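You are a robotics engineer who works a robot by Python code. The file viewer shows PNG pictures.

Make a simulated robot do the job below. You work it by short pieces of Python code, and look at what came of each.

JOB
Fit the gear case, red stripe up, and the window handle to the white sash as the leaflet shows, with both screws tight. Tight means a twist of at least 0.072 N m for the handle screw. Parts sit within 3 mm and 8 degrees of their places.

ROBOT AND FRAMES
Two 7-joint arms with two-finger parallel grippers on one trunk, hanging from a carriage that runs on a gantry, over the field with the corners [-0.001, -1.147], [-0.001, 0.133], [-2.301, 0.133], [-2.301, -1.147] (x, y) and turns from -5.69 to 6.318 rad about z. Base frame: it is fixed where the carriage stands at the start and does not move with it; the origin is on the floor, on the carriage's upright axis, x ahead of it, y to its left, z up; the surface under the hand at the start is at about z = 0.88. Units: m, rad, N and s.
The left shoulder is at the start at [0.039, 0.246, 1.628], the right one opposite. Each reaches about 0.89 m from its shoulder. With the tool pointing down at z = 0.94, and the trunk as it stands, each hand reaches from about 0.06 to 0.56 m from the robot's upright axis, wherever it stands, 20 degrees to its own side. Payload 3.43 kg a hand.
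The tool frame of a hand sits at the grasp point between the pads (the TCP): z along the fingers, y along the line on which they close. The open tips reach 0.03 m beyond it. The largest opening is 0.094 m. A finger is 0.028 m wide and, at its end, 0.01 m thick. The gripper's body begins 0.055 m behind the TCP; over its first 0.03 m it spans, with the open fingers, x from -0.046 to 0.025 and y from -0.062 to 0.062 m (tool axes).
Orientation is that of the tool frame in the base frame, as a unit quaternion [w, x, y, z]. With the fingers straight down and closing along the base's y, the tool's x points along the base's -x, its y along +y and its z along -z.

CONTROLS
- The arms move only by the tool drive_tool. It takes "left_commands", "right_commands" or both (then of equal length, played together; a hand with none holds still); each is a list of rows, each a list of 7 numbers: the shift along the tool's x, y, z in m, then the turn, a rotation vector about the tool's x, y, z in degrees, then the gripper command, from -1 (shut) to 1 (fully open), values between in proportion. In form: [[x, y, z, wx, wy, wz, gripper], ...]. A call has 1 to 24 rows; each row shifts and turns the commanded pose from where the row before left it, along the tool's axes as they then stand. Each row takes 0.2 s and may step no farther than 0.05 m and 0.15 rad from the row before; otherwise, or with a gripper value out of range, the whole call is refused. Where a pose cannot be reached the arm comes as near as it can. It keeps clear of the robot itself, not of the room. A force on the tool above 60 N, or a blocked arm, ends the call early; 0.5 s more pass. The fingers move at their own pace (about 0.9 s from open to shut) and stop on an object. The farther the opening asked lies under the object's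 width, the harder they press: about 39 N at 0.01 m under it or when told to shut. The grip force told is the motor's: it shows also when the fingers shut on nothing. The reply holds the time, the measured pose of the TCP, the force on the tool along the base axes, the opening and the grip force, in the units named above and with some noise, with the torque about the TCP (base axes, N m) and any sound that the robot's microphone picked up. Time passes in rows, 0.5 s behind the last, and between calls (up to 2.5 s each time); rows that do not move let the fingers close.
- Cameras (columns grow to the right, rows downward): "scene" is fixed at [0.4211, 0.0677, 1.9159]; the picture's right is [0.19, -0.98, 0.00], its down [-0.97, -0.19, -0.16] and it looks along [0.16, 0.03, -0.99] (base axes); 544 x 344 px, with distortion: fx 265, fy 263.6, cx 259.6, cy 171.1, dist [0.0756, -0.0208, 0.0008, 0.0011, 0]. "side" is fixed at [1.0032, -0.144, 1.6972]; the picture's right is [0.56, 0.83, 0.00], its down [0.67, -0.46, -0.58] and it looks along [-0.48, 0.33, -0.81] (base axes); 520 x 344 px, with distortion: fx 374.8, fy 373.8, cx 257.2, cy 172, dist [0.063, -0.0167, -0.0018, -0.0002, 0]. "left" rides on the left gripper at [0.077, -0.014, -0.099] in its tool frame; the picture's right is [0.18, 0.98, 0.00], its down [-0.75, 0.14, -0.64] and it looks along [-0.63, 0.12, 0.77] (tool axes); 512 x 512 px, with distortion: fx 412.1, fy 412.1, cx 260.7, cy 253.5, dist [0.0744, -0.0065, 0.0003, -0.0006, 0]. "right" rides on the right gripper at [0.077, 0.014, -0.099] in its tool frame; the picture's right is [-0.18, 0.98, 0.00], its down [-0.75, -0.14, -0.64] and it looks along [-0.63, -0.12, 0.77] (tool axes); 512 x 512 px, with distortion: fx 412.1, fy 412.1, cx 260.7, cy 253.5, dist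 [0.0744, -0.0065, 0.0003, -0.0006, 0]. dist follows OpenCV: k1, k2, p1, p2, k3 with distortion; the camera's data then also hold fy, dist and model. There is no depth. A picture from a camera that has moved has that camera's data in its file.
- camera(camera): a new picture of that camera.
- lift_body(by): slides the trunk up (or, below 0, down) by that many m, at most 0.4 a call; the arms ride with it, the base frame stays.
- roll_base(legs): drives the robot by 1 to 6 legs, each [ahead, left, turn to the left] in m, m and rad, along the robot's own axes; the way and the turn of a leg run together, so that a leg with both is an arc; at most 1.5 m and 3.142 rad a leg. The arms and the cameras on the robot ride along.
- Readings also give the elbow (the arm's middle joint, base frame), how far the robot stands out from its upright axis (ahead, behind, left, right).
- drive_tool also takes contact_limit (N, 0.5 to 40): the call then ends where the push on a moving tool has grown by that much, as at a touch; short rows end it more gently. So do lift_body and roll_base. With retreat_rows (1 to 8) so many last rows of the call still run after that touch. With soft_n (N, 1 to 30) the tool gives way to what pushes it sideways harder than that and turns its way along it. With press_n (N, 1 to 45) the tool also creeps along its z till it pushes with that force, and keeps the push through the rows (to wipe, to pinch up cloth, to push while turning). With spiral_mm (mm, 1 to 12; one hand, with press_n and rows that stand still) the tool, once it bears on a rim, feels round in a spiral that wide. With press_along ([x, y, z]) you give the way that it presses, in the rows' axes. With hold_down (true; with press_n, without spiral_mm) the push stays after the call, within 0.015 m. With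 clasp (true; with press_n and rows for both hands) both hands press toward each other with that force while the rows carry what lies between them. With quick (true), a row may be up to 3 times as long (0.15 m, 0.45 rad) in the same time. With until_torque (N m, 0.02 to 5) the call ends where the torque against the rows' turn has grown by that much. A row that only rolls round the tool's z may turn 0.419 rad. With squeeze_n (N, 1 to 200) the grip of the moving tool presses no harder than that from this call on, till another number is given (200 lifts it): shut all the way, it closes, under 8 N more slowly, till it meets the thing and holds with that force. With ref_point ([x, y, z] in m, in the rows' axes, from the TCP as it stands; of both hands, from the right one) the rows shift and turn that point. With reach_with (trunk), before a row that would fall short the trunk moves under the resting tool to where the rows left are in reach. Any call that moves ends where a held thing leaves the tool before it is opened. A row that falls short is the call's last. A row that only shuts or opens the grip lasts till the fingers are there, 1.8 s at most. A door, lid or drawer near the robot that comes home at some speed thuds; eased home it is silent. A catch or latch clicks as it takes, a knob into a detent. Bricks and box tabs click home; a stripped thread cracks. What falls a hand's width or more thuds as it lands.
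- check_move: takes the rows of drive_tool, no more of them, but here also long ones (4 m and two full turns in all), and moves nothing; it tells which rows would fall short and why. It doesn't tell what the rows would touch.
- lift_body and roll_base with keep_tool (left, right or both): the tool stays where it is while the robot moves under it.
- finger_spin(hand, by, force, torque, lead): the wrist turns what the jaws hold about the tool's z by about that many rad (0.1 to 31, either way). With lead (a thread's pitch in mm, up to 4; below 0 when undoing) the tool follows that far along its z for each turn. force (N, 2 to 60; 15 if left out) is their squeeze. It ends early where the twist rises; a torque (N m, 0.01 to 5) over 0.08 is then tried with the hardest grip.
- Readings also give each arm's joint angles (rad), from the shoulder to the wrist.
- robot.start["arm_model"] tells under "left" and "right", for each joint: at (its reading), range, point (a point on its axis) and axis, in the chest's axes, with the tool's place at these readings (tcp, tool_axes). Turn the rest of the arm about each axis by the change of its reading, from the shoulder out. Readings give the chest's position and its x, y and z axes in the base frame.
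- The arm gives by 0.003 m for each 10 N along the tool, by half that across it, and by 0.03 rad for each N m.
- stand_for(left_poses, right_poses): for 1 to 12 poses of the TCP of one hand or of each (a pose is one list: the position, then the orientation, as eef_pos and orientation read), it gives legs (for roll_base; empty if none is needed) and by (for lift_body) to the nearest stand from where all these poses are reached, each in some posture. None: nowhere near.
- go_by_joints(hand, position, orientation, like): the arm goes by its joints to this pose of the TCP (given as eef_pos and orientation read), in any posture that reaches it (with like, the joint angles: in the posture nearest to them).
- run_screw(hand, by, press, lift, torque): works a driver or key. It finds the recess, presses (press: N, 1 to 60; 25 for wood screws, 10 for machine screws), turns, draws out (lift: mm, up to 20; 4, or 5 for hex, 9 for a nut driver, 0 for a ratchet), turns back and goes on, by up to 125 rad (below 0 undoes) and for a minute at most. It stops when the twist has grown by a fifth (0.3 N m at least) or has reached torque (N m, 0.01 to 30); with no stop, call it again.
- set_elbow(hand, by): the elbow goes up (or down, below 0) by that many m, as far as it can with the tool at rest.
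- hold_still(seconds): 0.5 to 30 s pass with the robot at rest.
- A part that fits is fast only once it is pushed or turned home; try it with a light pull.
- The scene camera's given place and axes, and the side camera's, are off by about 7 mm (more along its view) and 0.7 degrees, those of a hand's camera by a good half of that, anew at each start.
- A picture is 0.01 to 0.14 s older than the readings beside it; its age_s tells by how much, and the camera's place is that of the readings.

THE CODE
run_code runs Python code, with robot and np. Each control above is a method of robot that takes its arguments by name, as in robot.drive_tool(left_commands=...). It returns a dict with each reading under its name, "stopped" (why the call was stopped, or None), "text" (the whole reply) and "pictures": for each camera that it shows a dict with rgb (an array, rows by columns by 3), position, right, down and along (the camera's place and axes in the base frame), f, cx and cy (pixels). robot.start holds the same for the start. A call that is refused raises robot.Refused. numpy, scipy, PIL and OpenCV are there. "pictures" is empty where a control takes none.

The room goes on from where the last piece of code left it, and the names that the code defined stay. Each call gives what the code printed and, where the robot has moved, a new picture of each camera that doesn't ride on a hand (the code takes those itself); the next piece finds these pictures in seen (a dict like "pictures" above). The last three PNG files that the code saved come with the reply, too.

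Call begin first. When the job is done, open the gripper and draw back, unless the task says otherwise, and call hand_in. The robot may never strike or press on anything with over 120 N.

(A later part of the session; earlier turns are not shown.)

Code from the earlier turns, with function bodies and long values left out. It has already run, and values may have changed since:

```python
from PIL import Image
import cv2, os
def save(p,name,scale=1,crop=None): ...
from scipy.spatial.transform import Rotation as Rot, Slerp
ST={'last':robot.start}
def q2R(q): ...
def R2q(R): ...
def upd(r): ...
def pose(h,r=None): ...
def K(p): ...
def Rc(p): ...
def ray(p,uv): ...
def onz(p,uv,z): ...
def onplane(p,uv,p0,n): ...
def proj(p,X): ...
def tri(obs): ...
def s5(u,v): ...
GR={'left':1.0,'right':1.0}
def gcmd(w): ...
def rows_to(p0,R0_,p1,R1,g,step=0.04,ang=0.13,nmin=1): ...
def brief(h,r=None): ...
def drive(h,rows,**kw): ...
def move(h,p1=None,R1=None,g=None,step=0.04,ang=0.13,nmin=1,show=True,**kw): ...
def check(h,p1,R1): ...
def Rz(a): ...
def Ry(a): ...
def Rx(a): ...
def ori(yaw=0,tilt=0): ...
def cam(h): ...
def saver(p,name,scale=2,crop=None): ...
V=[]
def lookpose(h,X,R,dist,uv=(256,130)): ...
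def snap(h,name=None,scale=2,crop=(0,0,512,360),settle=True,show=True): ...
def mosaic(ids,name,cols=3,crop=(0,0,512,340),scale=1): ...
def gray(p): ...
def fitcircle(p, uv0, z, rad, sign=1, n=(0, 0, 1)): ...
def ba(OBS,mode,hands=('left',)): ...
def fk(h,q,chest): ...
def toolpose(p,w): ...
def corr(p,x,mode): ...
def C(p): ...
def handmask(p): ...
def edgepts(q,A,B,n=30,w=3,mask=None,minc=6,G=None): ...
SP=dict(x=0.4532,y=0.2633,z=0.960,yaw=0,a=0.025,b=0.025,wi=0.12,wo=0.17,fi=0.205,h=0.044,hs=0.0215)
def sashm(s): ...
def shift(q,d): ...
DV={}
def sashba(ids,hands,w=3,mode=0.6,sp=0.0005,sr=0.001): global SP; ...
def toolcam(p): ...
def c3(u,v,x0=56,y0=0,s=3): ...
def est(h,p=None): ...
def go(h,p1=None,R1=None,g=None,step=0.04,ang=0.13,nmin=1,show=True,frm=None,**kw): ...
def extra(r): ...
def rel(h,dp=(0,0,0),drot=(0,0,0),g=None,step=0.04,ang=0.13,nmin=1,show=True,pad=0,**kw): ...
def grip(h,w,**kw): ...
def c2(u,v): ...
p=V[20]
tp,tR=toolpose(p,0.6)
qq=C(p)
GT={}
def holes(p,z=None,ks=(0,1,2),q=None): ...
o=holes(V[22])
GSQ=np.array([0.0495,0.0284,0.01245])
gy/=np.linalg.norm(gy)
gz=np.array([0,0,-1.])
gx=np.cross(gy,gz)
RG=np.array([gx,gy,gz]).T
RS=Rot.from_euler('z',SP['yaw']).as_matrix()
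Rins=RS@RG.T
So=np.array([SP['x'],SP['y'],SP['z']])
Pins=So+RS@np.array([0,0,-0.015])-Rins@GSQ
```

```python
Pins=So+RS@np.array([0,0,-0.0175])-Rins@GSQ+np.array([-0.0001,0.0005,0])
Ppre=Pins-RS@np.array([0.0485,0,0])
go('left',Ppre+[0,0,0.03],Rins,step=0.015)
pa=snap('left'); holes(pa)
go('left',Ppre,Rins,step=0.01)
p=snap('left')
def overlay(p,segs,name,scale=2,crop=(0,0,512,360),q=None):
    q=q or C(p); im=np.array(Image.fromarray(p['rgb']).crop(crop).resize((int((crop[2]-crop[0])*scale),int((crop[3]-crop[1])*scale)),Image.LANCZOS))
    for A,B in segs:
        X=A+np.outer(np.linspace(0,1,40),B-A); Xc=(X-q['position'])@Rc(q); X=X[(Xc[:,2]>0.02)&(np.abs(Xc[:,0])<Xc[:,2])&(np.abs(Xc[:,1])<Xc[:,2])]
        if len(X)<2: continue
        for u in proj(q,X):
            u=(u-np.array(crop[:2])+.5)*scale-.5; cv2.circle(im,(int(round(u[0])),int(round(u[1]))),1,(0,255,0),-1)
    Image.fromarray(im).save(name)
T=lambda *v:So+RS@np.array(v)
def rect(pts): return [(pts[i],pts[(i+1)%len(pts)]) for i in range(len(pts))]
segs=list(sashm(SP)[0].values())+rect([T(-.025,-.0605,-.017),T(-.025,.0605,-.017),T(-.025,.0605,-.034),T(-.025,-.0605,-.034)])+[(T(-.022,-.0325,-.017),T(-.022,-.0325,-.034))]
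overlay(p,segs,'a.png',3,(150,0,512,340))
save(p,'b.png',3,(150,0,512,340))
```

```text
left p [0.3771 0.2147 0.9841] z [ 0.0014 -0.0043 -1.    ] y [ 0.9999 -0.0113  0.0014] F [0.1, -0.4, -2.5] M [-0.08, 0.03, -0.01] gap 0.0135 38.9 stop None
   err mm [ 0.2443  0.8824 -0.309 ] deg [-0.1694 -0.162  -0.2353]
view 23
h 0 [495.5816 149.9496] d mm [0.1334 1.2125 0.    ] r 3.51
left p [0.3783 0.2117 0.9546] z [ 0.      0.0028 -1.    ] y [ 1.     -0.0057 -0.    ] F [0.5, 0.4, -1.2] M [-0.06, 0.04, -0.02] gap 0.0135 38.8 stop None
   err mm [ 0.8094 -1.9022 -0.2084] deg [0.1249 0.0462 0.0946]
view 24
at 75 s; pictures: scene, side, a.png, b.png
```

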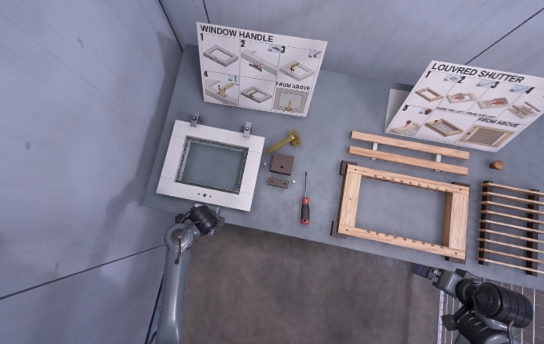

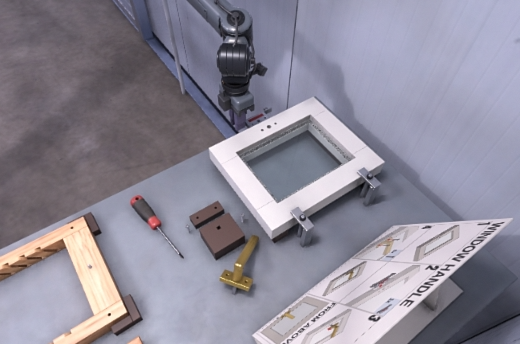

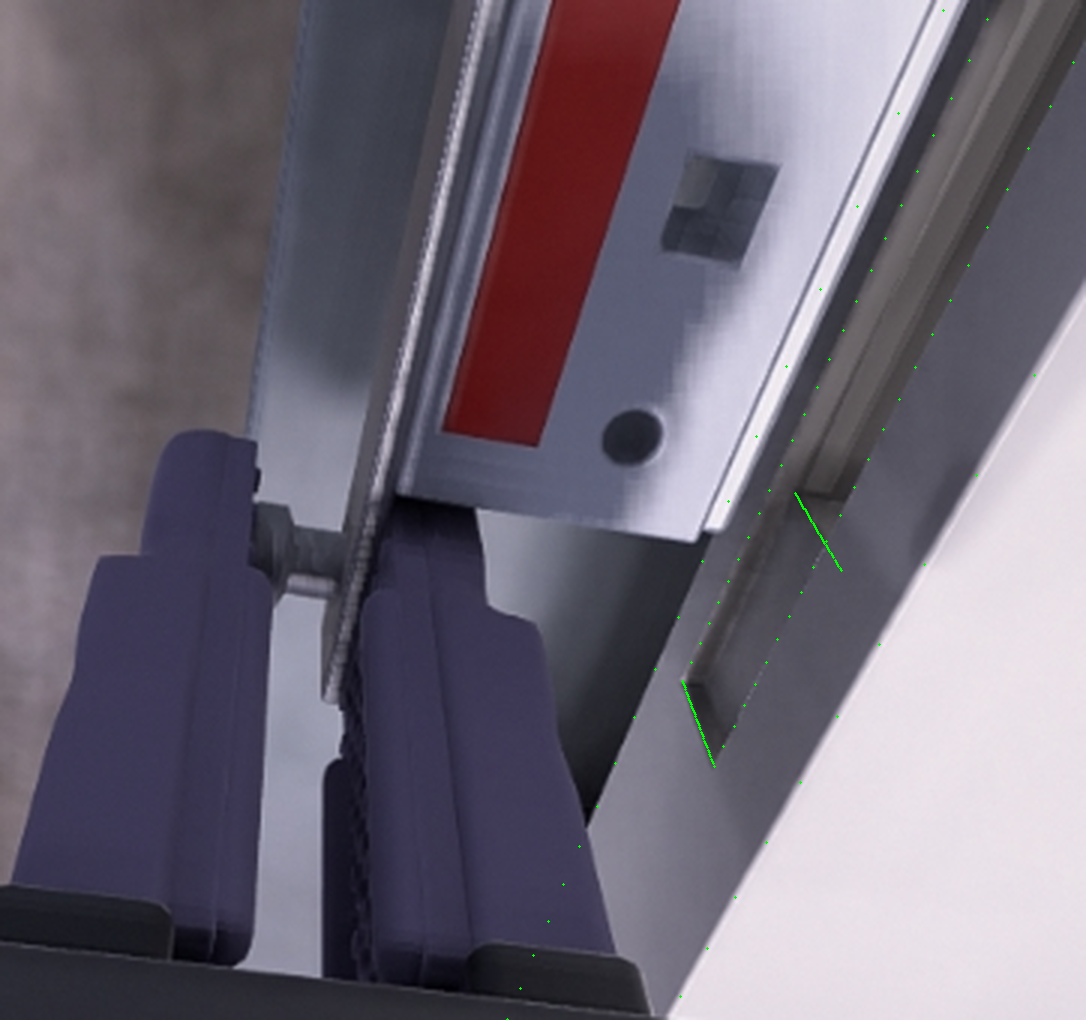

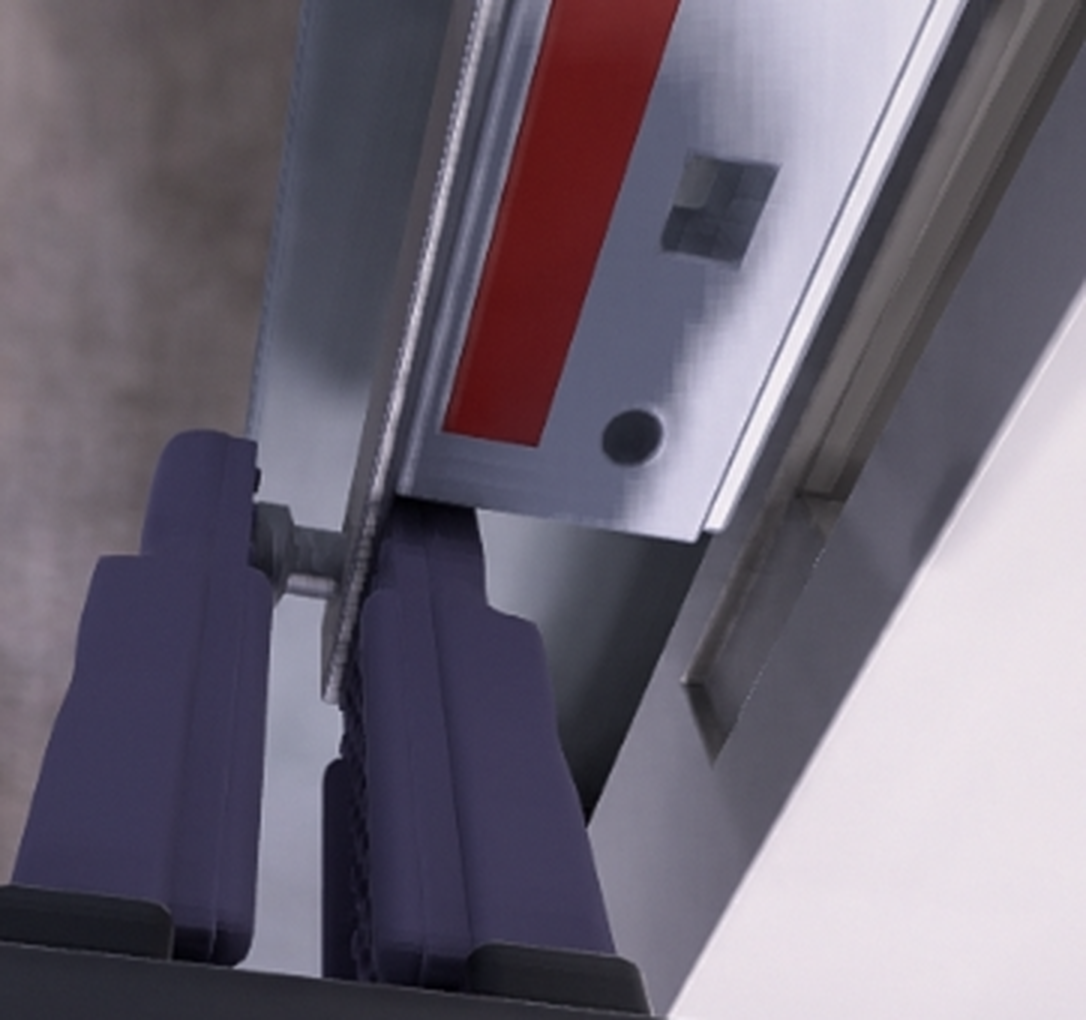

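```python
rel('left',[0.005,0.0014,0.0002],step=0.003)
p=snap('left'); e,eR=est('left',p); print(RS.T@(e+eR@GSQ-So)*1e3)
overlay(p,segs,'a.png',3,(150,0,512,340))
r=rel('left',RS@np.array([0.014,0,0]),step=0.001,contact_limit=4)
p=snap('left'); e,eR=est('left',p); print(RS.T@(e+eR@GSQ-So)*1e3,ST['last']['left_mean force'])
overlay(p,segs,'b.png',3,(150,0,512,340))
```

```text
left p [0.3829 0.2141 0.9549] z [-0.0014  0.0042 -1.    ] y [ 1.     -0.0057 -0.0014] F [0.0, 0.3, -1.4] M [-0.04, -0.02, 0.01] gap 0.0135 39.1 stop None
view 25
[-43.4387   0.51   -17.613 ]
   >> stopped in row 8 (left hand): the force on the tool changed by as much as was asked; the commanded pose now lies on the row's line, as far along as the tool got
left p [0.3853 0.2142 0.9546] z [-0.0042  0.0014 -1.    ] y [ 1.      0.     -0.0042] F [-2.4, 0.3, -2.0] M [-0.09, 0.11, 0.13] gap 0.0135 38.7 stop stopped in row 8 (left hand): the force on the tool changed by as much as was asked; the commanded pose now lies on the row's line, as far along as the tool got
view 26
[-39.814    1.1609 -17.5787] [-2.16, 0.08, -1.84]
at 79 s; pictures: scene, side, a.png, b.png
```

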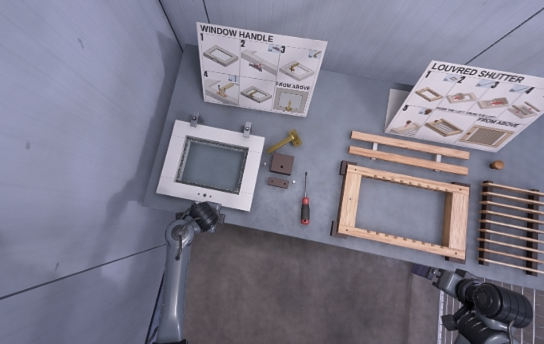

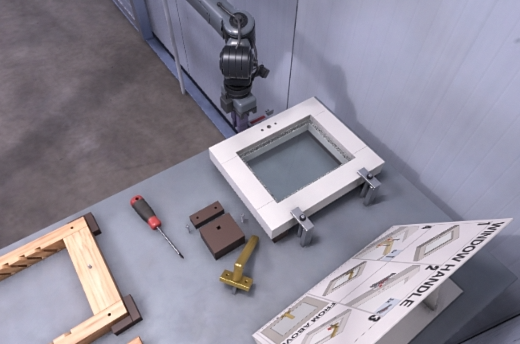

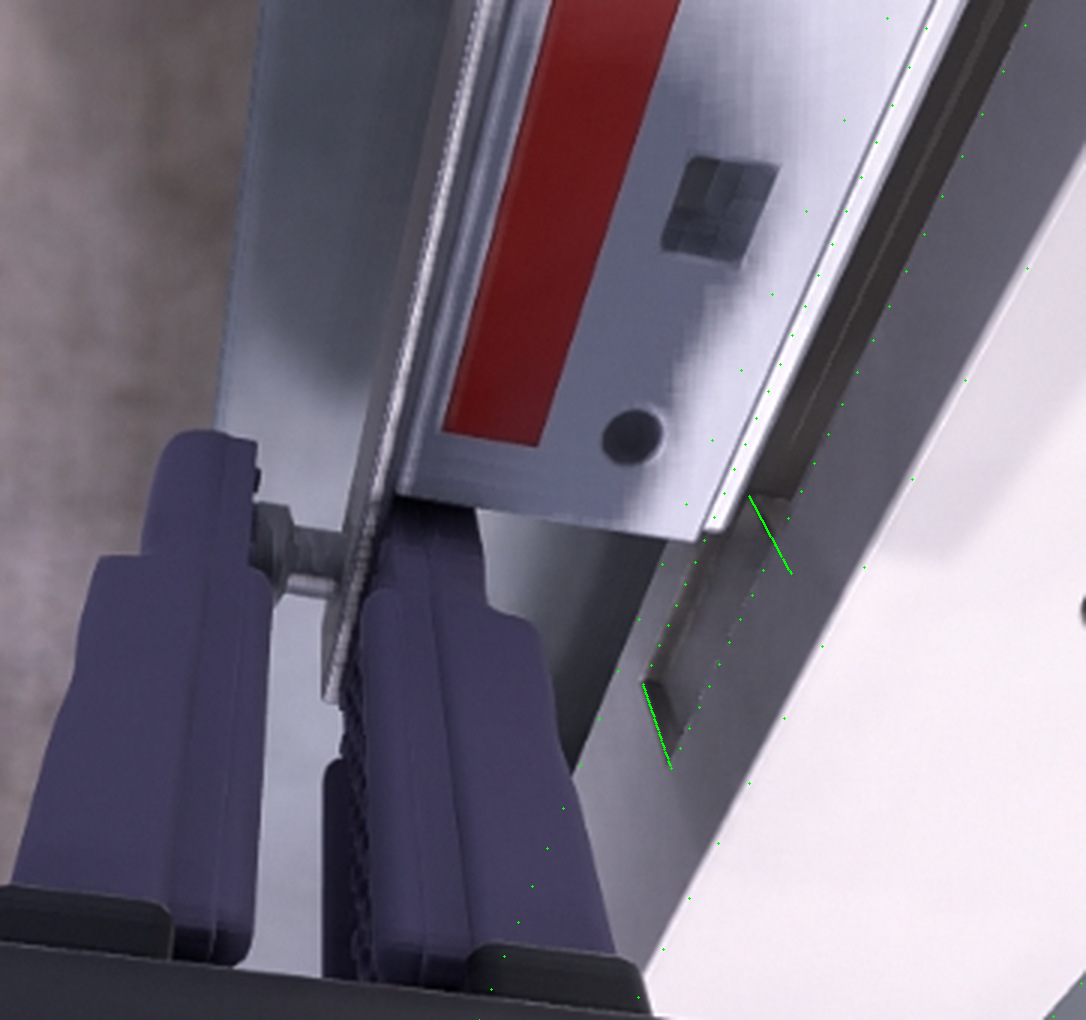

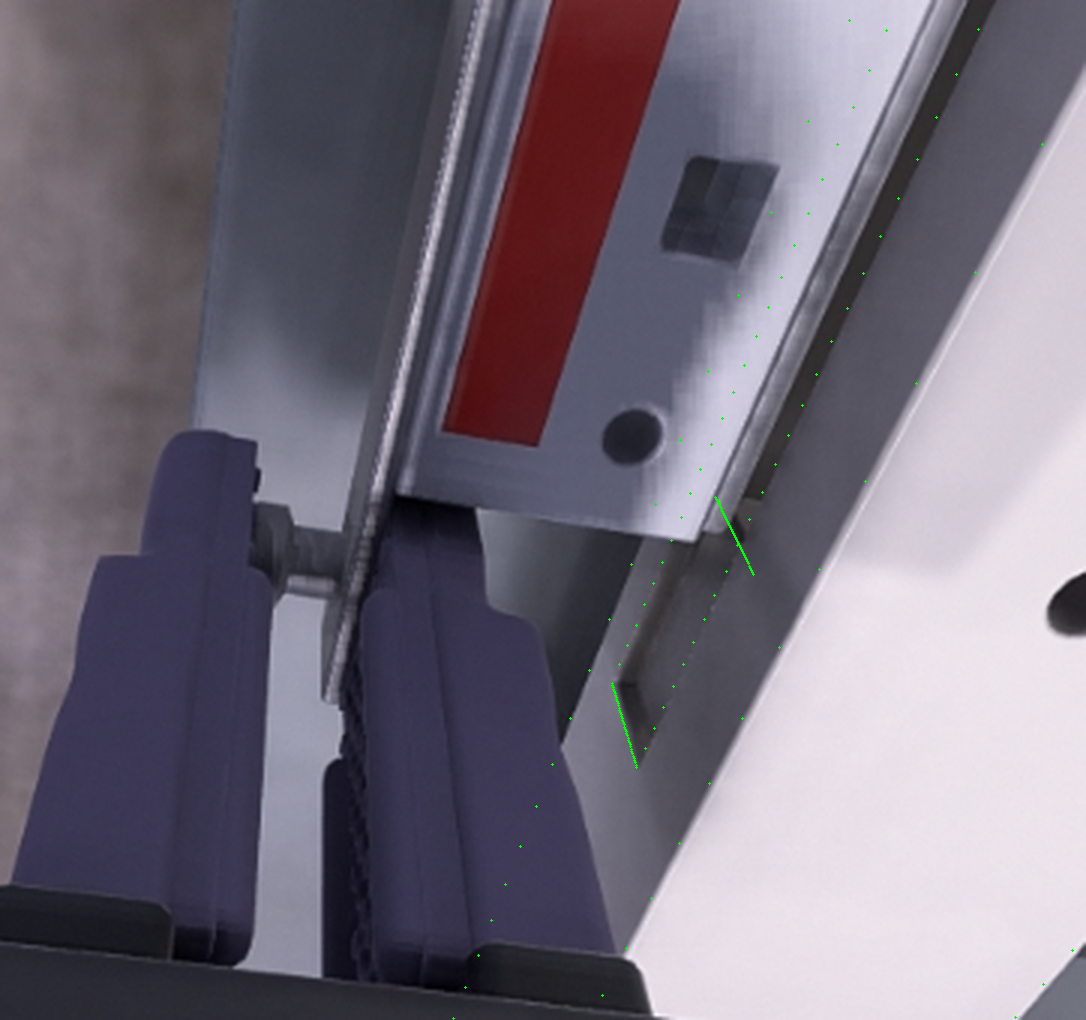

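```python
rel('left',[-0.002,0,0],step=0.002,show=False)
rel('left',[0,0,0.0023],step=0.003,pad=3); print(ST['last']['left_mean force'])
r=rel('left',RS@np.array([0.012,0,0]),step=0.001,contact_limit=4)
p=snap('left'); e,eR=est('left',p); print(RS.T@(e+eR@GSQ-So)*1e3,ST['last']['left_mean force'],ST['last']['left_moment'])
overlay(p,segs,'b.png',3,(150,0,512,340))
```

```text
left p [0.3846 0.214  0.9556] z [-0.0028  0.0028 -1.    ] y [ 1.     -0.0042 -0.0028] F [0.4, -1.0, -1.6] M [-0.08, 0.05, 0.01] gap 0.0135 38.6 stop None
[0.04, -0.08, -1.23]
left p [0.3958 0.2156 0.956 ] z [-0.0042  0.0014 -1.    ] y [ 1.     -0.0028 -0.0042] F [-0.4, 0.5, -3.2] M [-0.16, 0.07, 0.02] gap 0.0135 39.1 stop None
view 27
[-29.2072   1.8848 -15.5547] [-0.52, -0.3, -3.12] [-0.11, 0.1, 0.03]
at 84 s; pictures: scene, side, b.png
```

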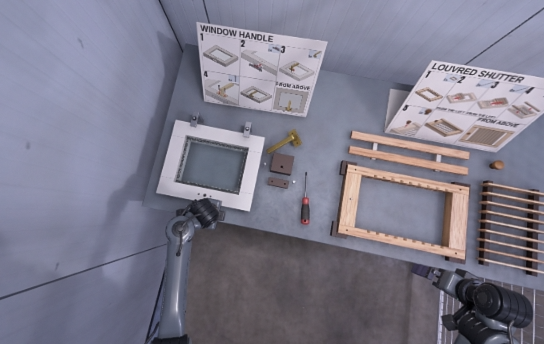

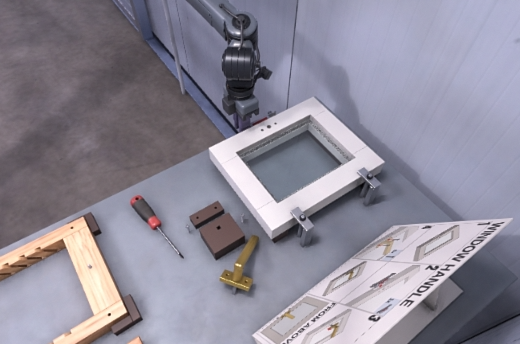

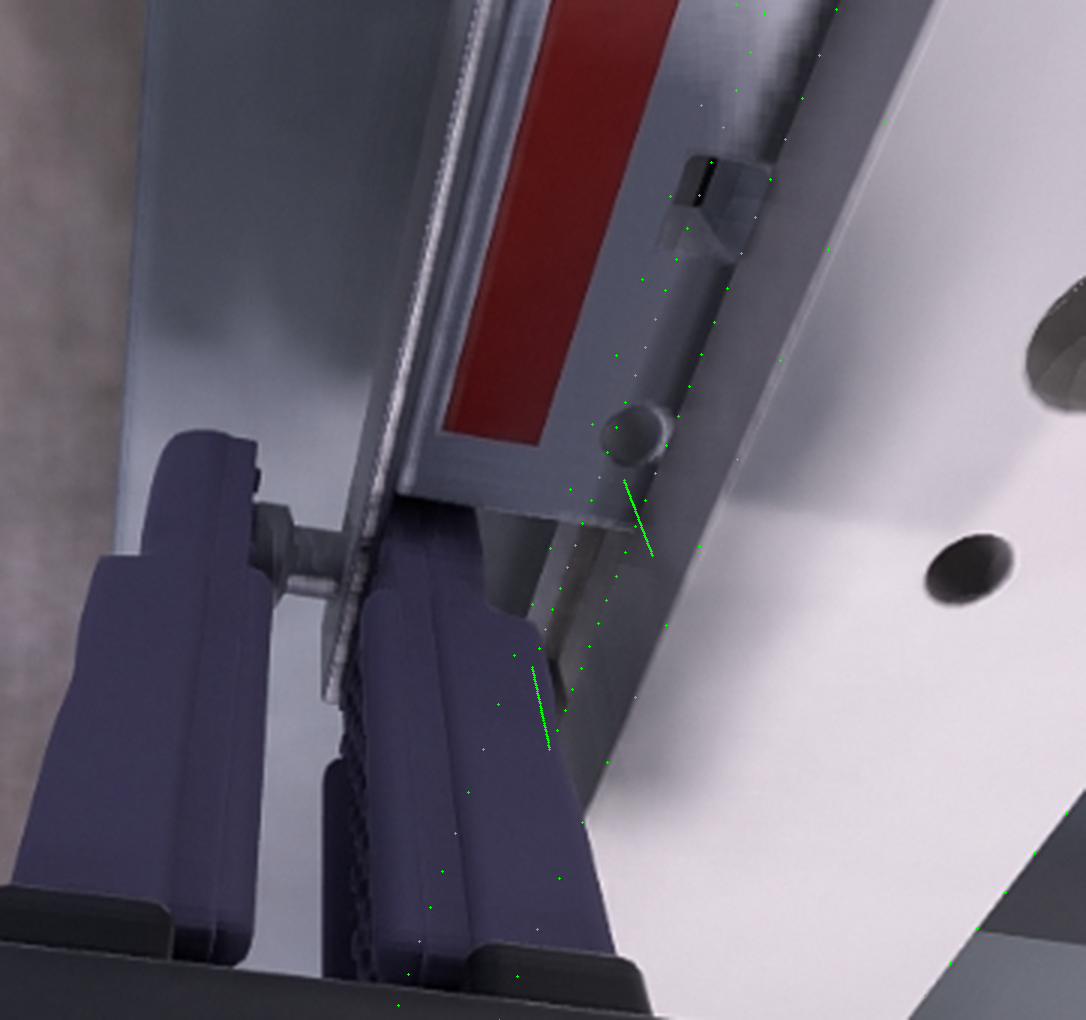

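```python
rel('left',[0,0,-0.0006],pad=3); print(ST['last']['left_mean force'])
r=rel('left',RS@np.array([0.007,0,0]),step=0.001,contact_limit=4)
p=snap('left'); e,eR=est('left',p); print(RS.T@(e+eR@GSQ-So)*1e3,ST['last']['left_mean force'],ST['last']['left_moment'])
holes(p)
save(p,'b.png',3,(150,0,512,340))
```

```text
left p [0.397  0.2137 0.9556] z [-0.0028  0.0028 -1.    ] y [ 1.     -0.0042 -0.0028] F [0.0, -0.1, -1.2] M [-0.1, 0.04, -0.02] gap 0.0135 39.7 stop None
[-0.04, 0.06, -1.47]
left p [0.4032 0.2139 0.956 ] z [-0.0028  0.0028 -1.    ] y [ 1.     -0.0042 -0.0028] F [0.2, -0.8, -1.8] M [-0.07, 0.04, 0.02] gap 0.0135 39.4 stop None
view 28
[-22.3859   0.6786 -15.5854] [-0.17, 0.03, -1.21] [-0.06, 0.03, -0.01]
h 0 [447.2974 187.6052] d mm [-0.2067 -0.3078  0.    ] r 3.56
h 1 [490.7149 109.3136] d mm [-0.3438 -0.247   0.    ] r 6.09
at 88 s; pictures: scene, side, b.png
```

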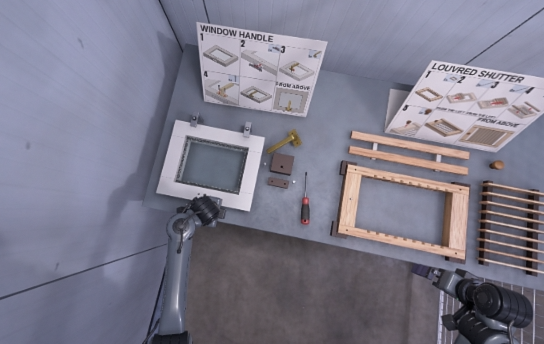

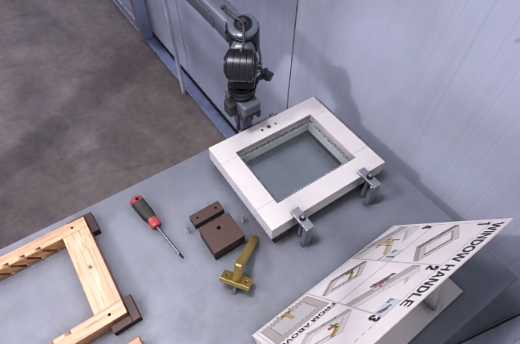

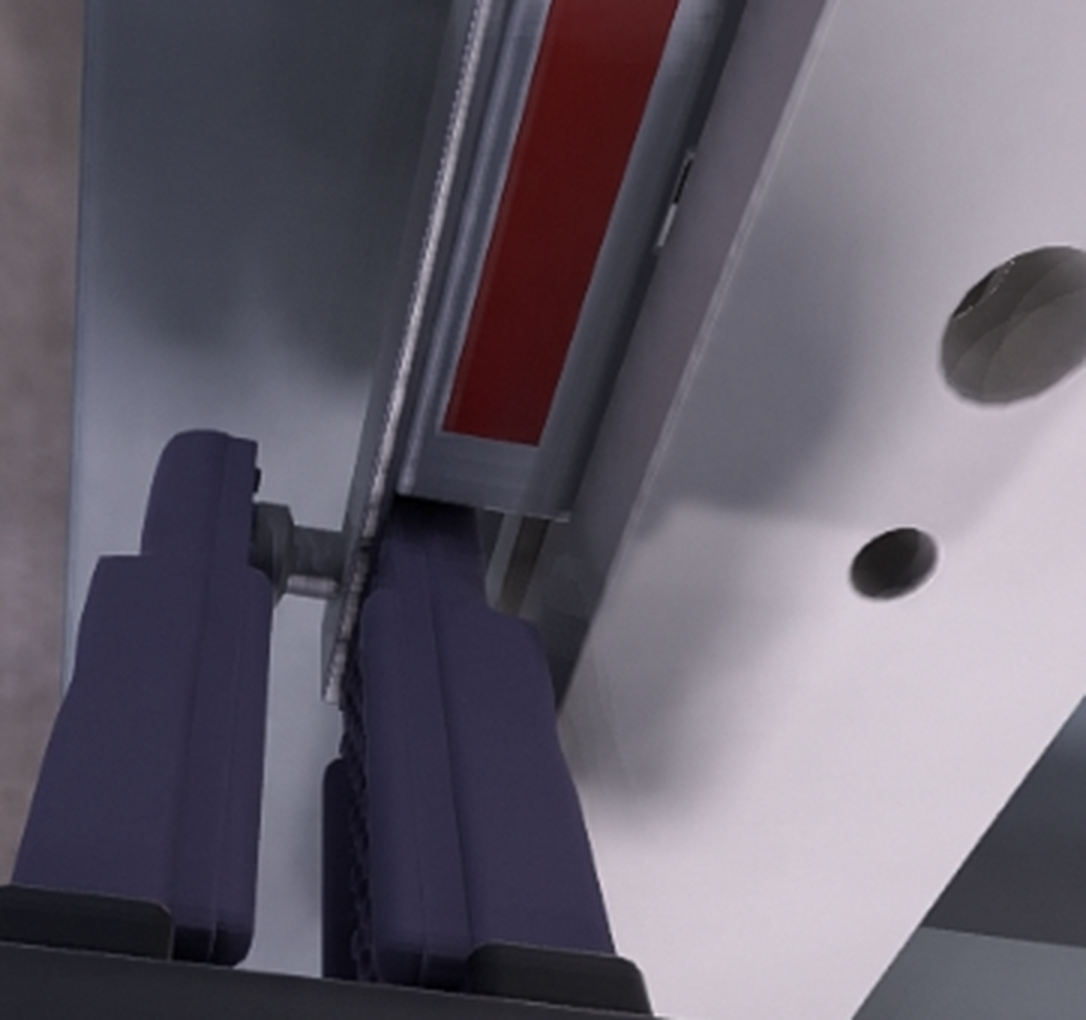

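```python
grip('left',0.018)
p=snap('left'); save(p,'a.png',3,(150,0,512,340)); print(ST['last']['left_mean force'])
rel('left',[0,0,0.025],step=0.003,contact_limit=3)
p=snap('left'); save(p,'b.png',3,(150,0,512,340))
```

```text
left p [0.4033 0.214  0.9558] z [-0.0028  0.0028 -1.    ] y [ 1.     -0.0042 -0.0028] F [0.8, 0.9, -0.8] M [0.0, 0.01, 0.0] gap 0.0182 0.1 stop None
view 29
[0.01, 0.02, -0.36]
left p [0.4032 0.2156 0.9823] z [-0.0028  0.0028 -1.    ] y [ 1.     -0.0042 -0.0028] F [-0.1, -0.4, 0.0] M [-0.01, -0.02, 0.01] gap 0.0182 0.1 stop None
view 30
at 92 s; pictures: scene, side, a.png, b.png
```

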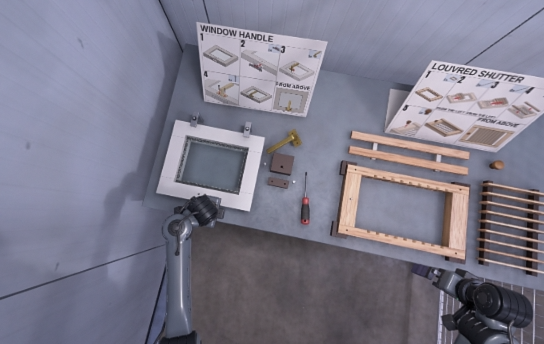

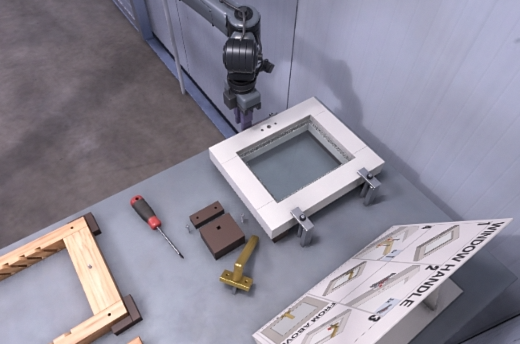

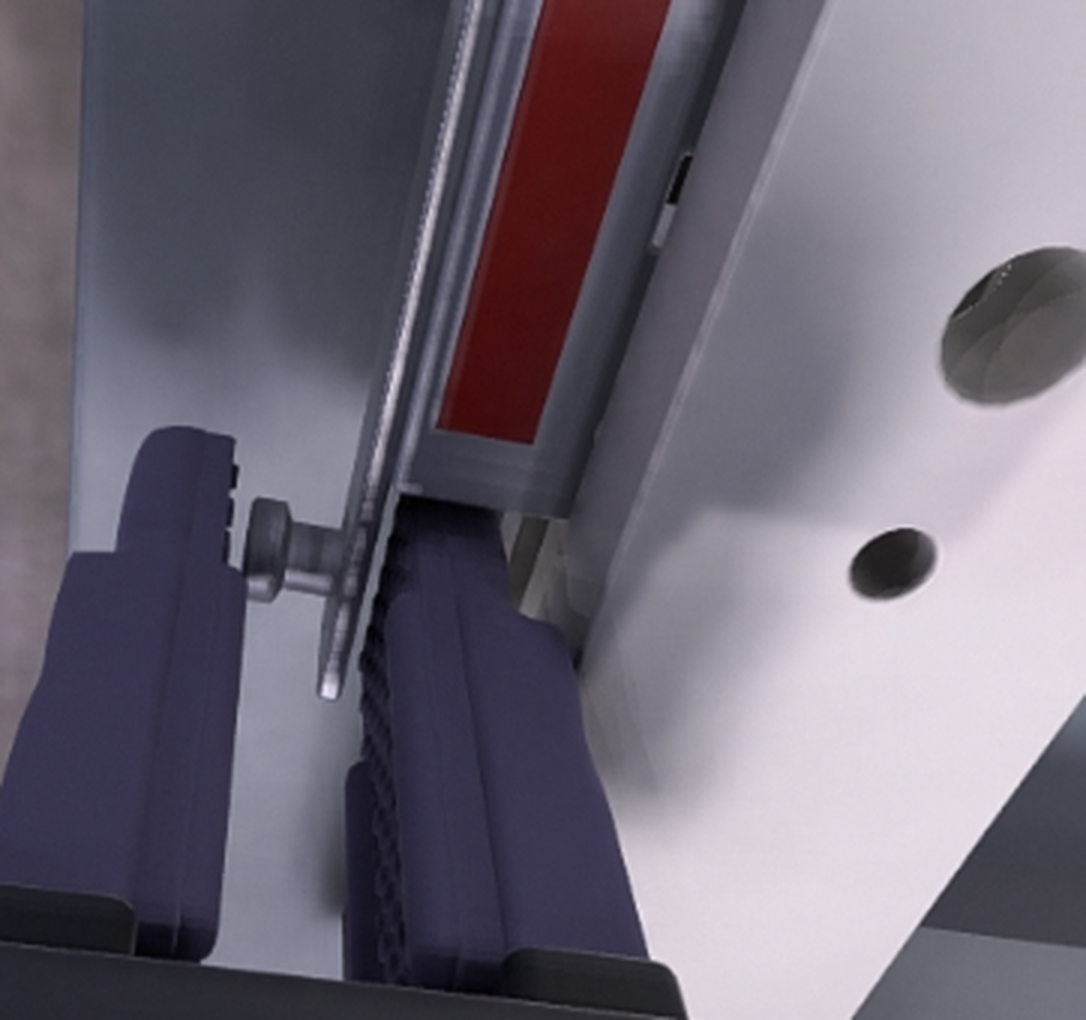

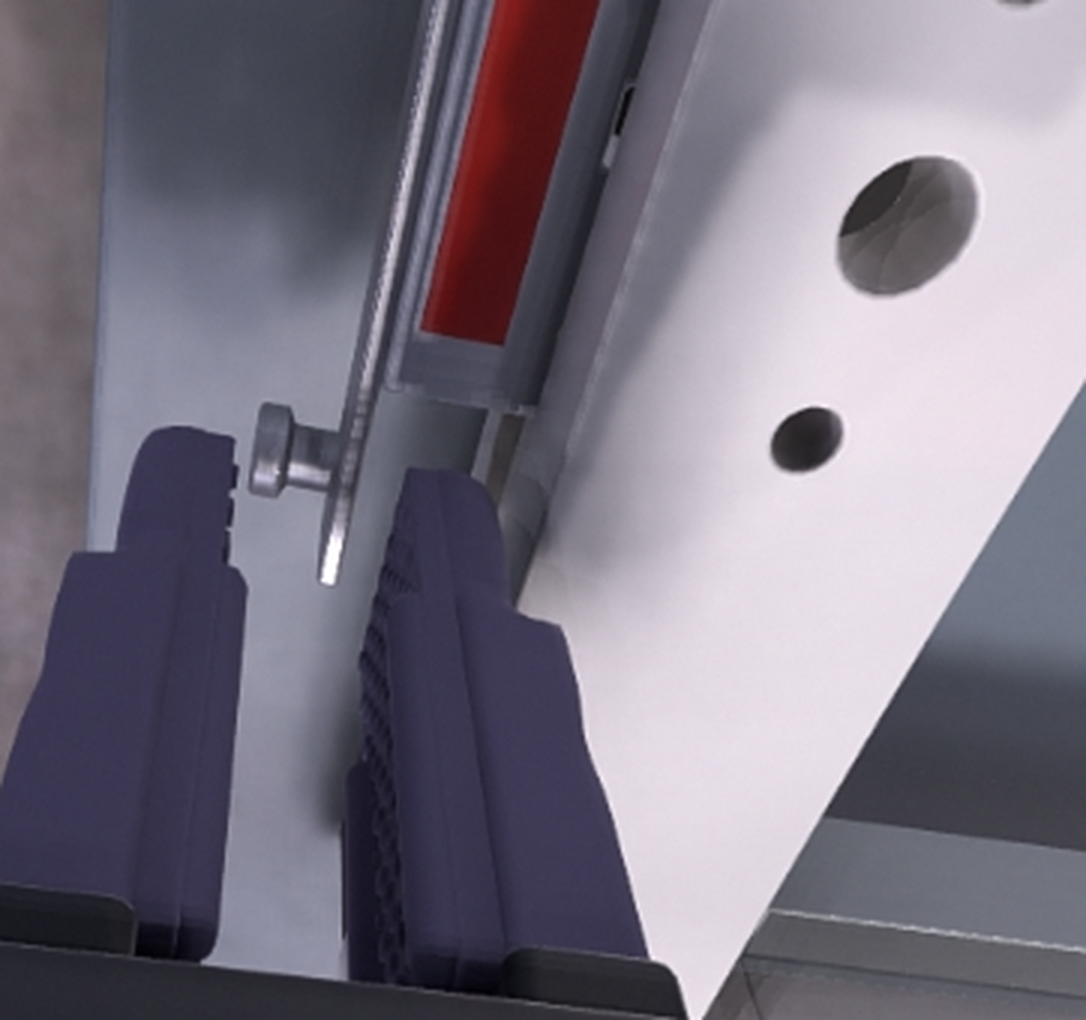

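```python
upd(robot.hold_still(seconds=0.5)); brief('left')
rel('left',[0,0,0.04],step=0.02)
go('left',[0.36,0.2633,1.02],ori(0,25),g=-1)
go('left',[0.366,0.2633,0.9555],ori(0.2,25),step=0.015)
p=snap('left','a.png'); holes(p); print(ST['last']['text'])
```

```text
left p [0.4034 0.2156 0.9823] z [-0.0028  0.0028 -1.    ] y [ 1.     -0.0042 -0.0028] F [0.2, -0.2, -0.4] M [-0.07, 0.04, 0.0] gap 0.0182 0.0 stop None
left p [0.406  0.2146 1.0201] z [ 0.0043  0.0042 -1.    ] y [ 1.     -0.0057  0.0042] F [-0.3, 0.8, -0.5] M [-0.01, -0.01, 0.0] gap 0.0182 0.1 stop None
   >> left hand out of reach, approached as far as the arm can: row 9 (row 9: the arm would meet the robot's body; short by 0.005 m and 0.122 rad)
left p [0.3778 0.2446 1.0211] z [ 0.2716 -0.0864 -0.9585] y [0.5658 0.82   0.0864] F [-0.5, 0.3, -0.6] M [0.04, 0.0, 0.0] gap 0.0 27.8 stop None
   err mm [ 16.7049 -18.2031   0.4673] deg [  7.5978   7.3543 -34.0987]
left p [0.3659 0.2614 0.9569] z [ 0.4162  0.0004 -0.9093] y [-0.002   1.     -0.0004] F [-0.2, 0.1, -0.6] M [-0.01, 0.01, -0.03] gap 0.0 29.0 stop None
   err mm [-0.0884 -0.6677  1.1614] deg [-0.0815  0.4341 -0.0403]
view 31
time_s: 97.7
left_eef_pos: [0.3659, 0.2614, 0.956]
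left_orientation: [0.212, -0.001, 0.977, -0.001]
left_wrist_force: [-0.2, -0.4, 0.0]
left_mean force: [-0.22, -0.18, -0.13]
left_moment: [-0.03, -0.01, -0.01]
left_finger_gap: 0.0
left_finger_force: 28.9
left_joint angles: [-0.398, -0.208, 0.883, 1.677, -0.555, -0.791, -0.009]
left_elbow: [-0.0012, 0.1114, 1.2673]
right_eef_pos: [0.3475, -0.4625, 1.117]
right_orientation: [0.001, 0.175, 0.985, 0.001]
right_wrist_force: [0.1, -0.4, -0.3]
right_mean force: [0.04, -0.25, 0.12]
right_moment: [0.0, 0.02, 0.03]
right_finger_gap: 0.0942
right_finger_force: 0.0
right_joint angles: [0.073, -0.066, 0.042, 1.74, -0.278, -1.819, 0.23]
right_elbow: [0.0095, -0.3455, 1.2525]
trunk travel left (down, up): [-0.74, 0.041]
robot x, y, heading: [-0.0014, -0.1011, -0.351]
stands out: [0.498, 0.152, 0.513, 0.307]
chest position: [-0.0022, -0.1003, 1.5869]
chest axes: [[0.9387, -0.3447, 0.0], [0.3447, 0.9387, 0.0], [0.0, 0.0, 1.0]]
at 98 s; pictures: scene, side, a.png
```

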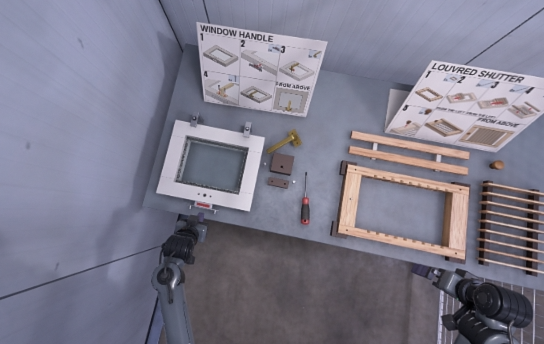

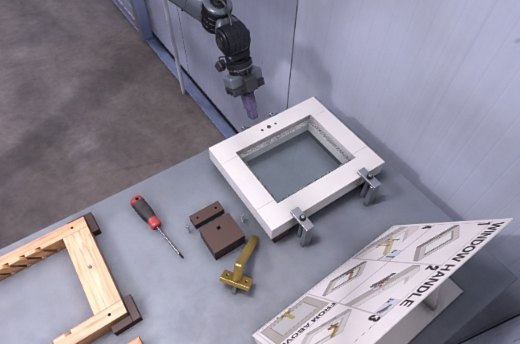

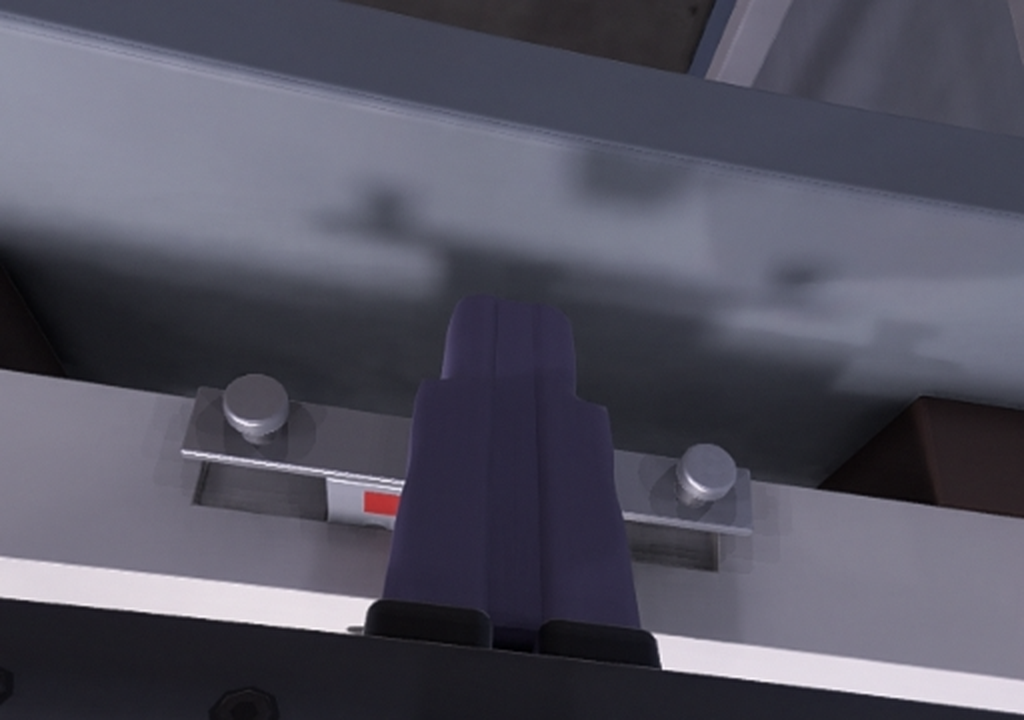

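```python
rel('left',[0.010,0.001,-0.0015],step=0.005)
r=rel('left',RS@np.array([0.032,0,0]),step=0.002,contact_limit=8)
p=snap('left','a.png'); e,eR=est('left',p); print(RS.T@(e+eR@np.array([-0.0135,0,0.029])-So)*1e3,ST['last']['left_mean force'],ST['last']['left_moment'])
```

```text
left p [0.3761 0.2638 0.9546] z [ 0.4145 -0.0015 -0.9101] y [-0.0015  1.     -0.0024] F [0.2, -0.6, 0.4] M [0.02, -0.02, 0.01] gap 0.0 28.3 stop None
left p [0.4034 0.2652 0.9549] z [ 0.4145  0.0008 -0.9101] y [-0.0039  1.     -0.0008] F [-3.9, 0.4, 0.4] M [-0.02, 0.09, 0.01] gap 0.0 27.7 stop None
view 32
[-26.1412   1.469  -26.2012] [-4.48, -0.06, 0.07] [-0.03, 0.11, 0.0]
at 103 s; pictures: scene, side, a.png
```

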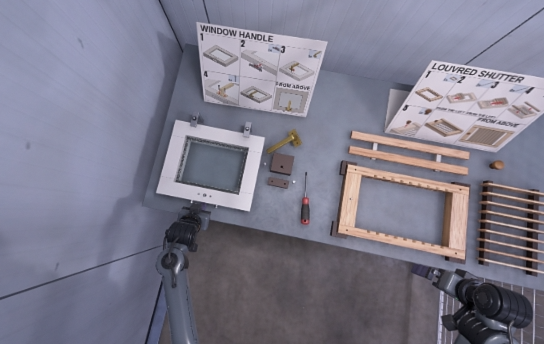

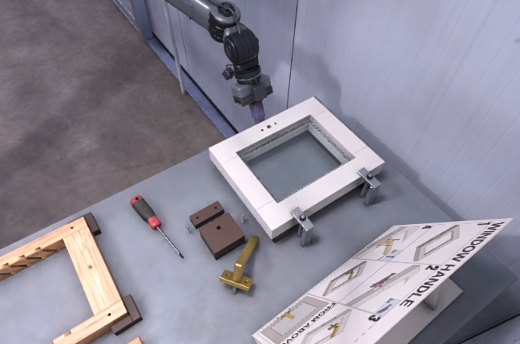

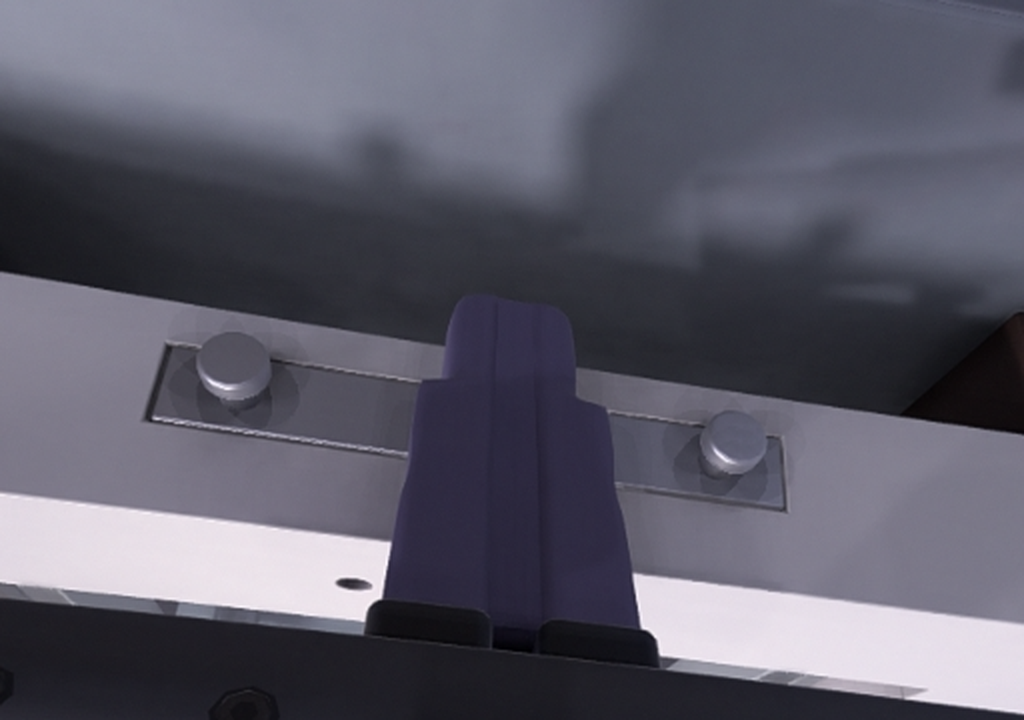

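```python
r=rel('left',RS@np.array([0.004,0,0]),step=0.001,contact_limit=8)
p=snap('left'); e,eR=est('left',p); print(RS.T@(e+eR@np.array([-0.0135,0,0.029])-So)*1e3,ST['last']['left_mean force'])
rel('left',[-0.02,0,0],step=0.01)
def go(h,p1=None,R1=None,g=None,step=0.04,ang=0.13,nmin=1,show=True,frm=None,chk=True,**kw):
    p0,R0_=est(h) if frm is None else frm
    if g is not None: GR[h]=g
    p1=p0 if p1 is None else np.array(p1,float); R1=R0_ if R1 is None else R1
    if chk:
        c=robot.check_move(**{h+'_commands':rows_to(p0,R0_,p1,R1,GR[h],0.06,0.2)[:24]})['text']
        if 'every row' not in c and 'reach_with' not in kw: raise RuntimeError(c)
    rows=rows_to(p0,R0_,p1,R1,GR[h],step,ang,nmin)
    for i in range(0,len(rows),24):
        r=drive(h,rows[i:i+24],**kw)
        extra(r)
        if 'out of reach' in r['text']: brief(h); raise RuntimeError('short')
        if r['stopped']: break
    if show:
        brief(h); e,eR=est(h); print('   err mm',(e-p1)*1e3,'deg',np.degrees(Rot.from_matrix(eR@R1.T).as_rotvec()))
    return r
rel('left',[0,0,0.08],step=0.03)
R=ori(0,-22); P=lookpose('left',So,R,0.17,(256,60)); print(P)
go('left',P,R,g=1)
p=snap('left'); holes(p); save(p,'a.png',6,(160,0,360,130))
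print(C(p)['position'])
```

```text
left p [0.4038 0.2636 0.9533] z [ 0.407   0.0004 -0.9135] y [-0.002   1.     -0.0004] F [-9.6, 0.4, 0.0] M [-0.01, 0.16, 0.0] gap 0.0 28.3 stop None
view 33
[-26.3027   0.8153 -27.1227] [-10.02, 0.51, 0.93]
left p [0.3915 0.2636 0.9546] z [ 0.4198  0.0004 -0.9076] y [-0.002   1.     -0.0004] F [-0.2, -0.3, 0.2] M [-0.01, 0.02, 0.0] gap 0.0 27.9 stop None
left p [0.3903 0.2622 1.0351] z [ 0.4198  0.0024 -0.9076] y [-0.0024  1.      0.0015] F [0.4, 0.0, 0.0] M [0.0, 0.0, -0.04] gap 0.0 28.4 stop None
[0.5093 0.2711 1.0069]
left p [0.5116 0.2732 1.0077] z [-0.373  -0.0011 -0.9278] y [-0.0059  1.      0.0011] F [0.6, -0.2, 0.2] M [-0.03, 0.0, 0.01] gap 0.0936 0.1 stop None
   err mm [0.6378 1.5611 0.7205] deg [ 0.1808 -0.1006  0.2545]
view 34
h 0 [184.6919  33.9792] d mm [0.6595 0.4118 0.    ] r 3.62
h 1 [243.6955  45.9292] d mm [0.4417 0.4719 0.    ] r 6.02
h 2 [299.7692  58.078 ] d mm [0.6581 0.3917 0.    ] r 3.69
[0.4771 0.261  1.1311]
at 109 s; pictures: scene, side, a.png
```

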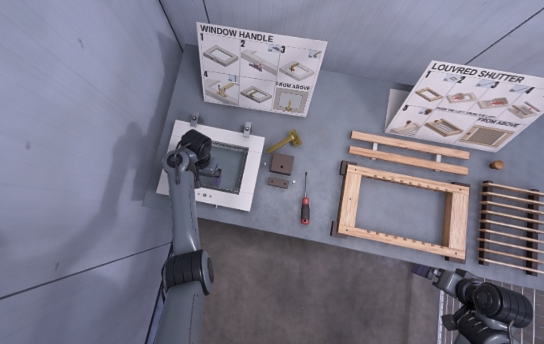

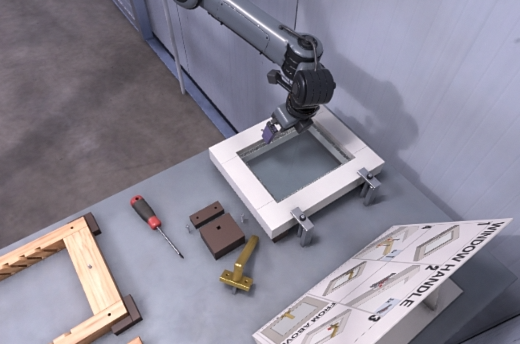

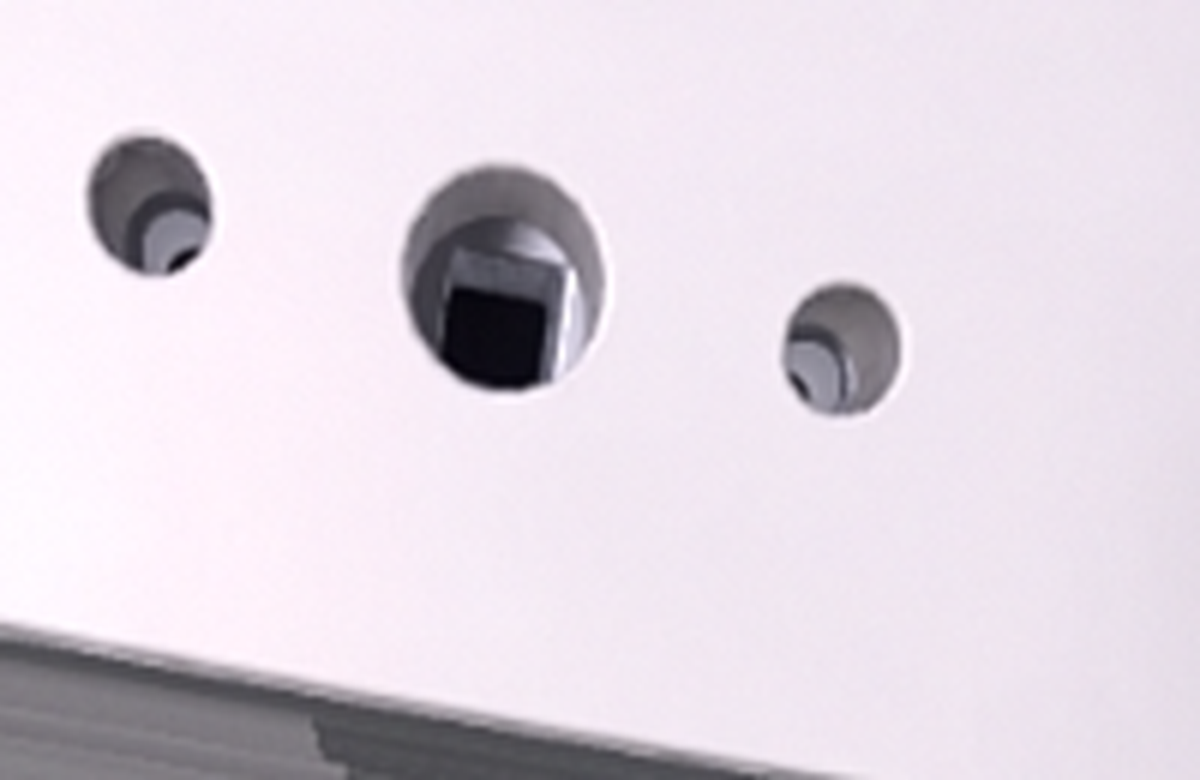

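```python
rel('left',[-0.0232,0.0025,0],step=0.012)
p=snap('left'); o=holes(p); u=o[1][0]; crop=(int(u[0])-80,int(u[1])-40,int(u[0])+80,int(u[1])+40); print(crop,C(p)['position'])
q=shift(C(p),np.r_[So-o[1][1],0,0,0])
sq=lambda c,w,z:rect([T(c[0]+a*w,c[1]+b*w,z) for a,b in((-1,-1),(1,-1),(1,1),(-1,1))])
overlay(p,sq((0,0),0.0045,-0.018),'a.png',9,crop,q=q)
rel('left',[0,0,0.08],step=0.03)
print(robot.stand_for(left_poses=[[0.69,0.035,0.93]+R2q(ori(-50,0)),[0.62,0.075,0.93]+R2q(ori(-90,0))])['text'])
for P,R in [([0.66,0.0,1.05],ori(0,0)),([0.69,0.035,1.03],ori(-50,0)),([0.69,0.035,0.94],ori(-50,0))]: print(check('left',P,R))
```

```text
left p [0.4865 0.2752 1.0071] z [-0.3712  0.0016 -0.9286] y [-0.0016  1.      0.0023] F [-0.2, 0.0, -0.4] M [0.02, 0.02, -0.03] gap 0.0936 0.1 stop None
view 35
h 0 [170.6844 102.6957] d mm [-0.2702  0.0685  0.    ] r 3.54
h 1 [227.3358 113.1927] d mm [-0.328   0.2267  0.    ] r 6.13
h 2 [281.4305 123.1206] d mm [-0.2977  0.2881  0.    ] r 3.52
(147, 73, 307, 153) [0.4523 0.2632 1.1306]
   >> left hand out of reach, approached as far as the arm can: row 1 (row 1: the arm would meet the robot's body; short by 0.026 m and 0.0 rad)
left p [0.4871 0.2752 1.0089] z [-0.3712  0.0012 -0.9286] y [-0.0035  1.      0.0027] F [-0.3, -0.5, -0.2] M [-0.01, 0.01, -0.02] gap 0.0936 0.0 stop None
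legs: [[0.0, 0.0, -0.262]]
by: -0.3
every row is in reach
every row is in reach
left hand would fall short: row 4 (row 4: the arm is stretched; short by 0.062 m and 0.175 rad; the last pose is in reach with the trunk moved by -0.15 m; with reach_with the robot looks for a place from which the rows are in reach)
at 110 s; pictures: scene, side, a.png
```

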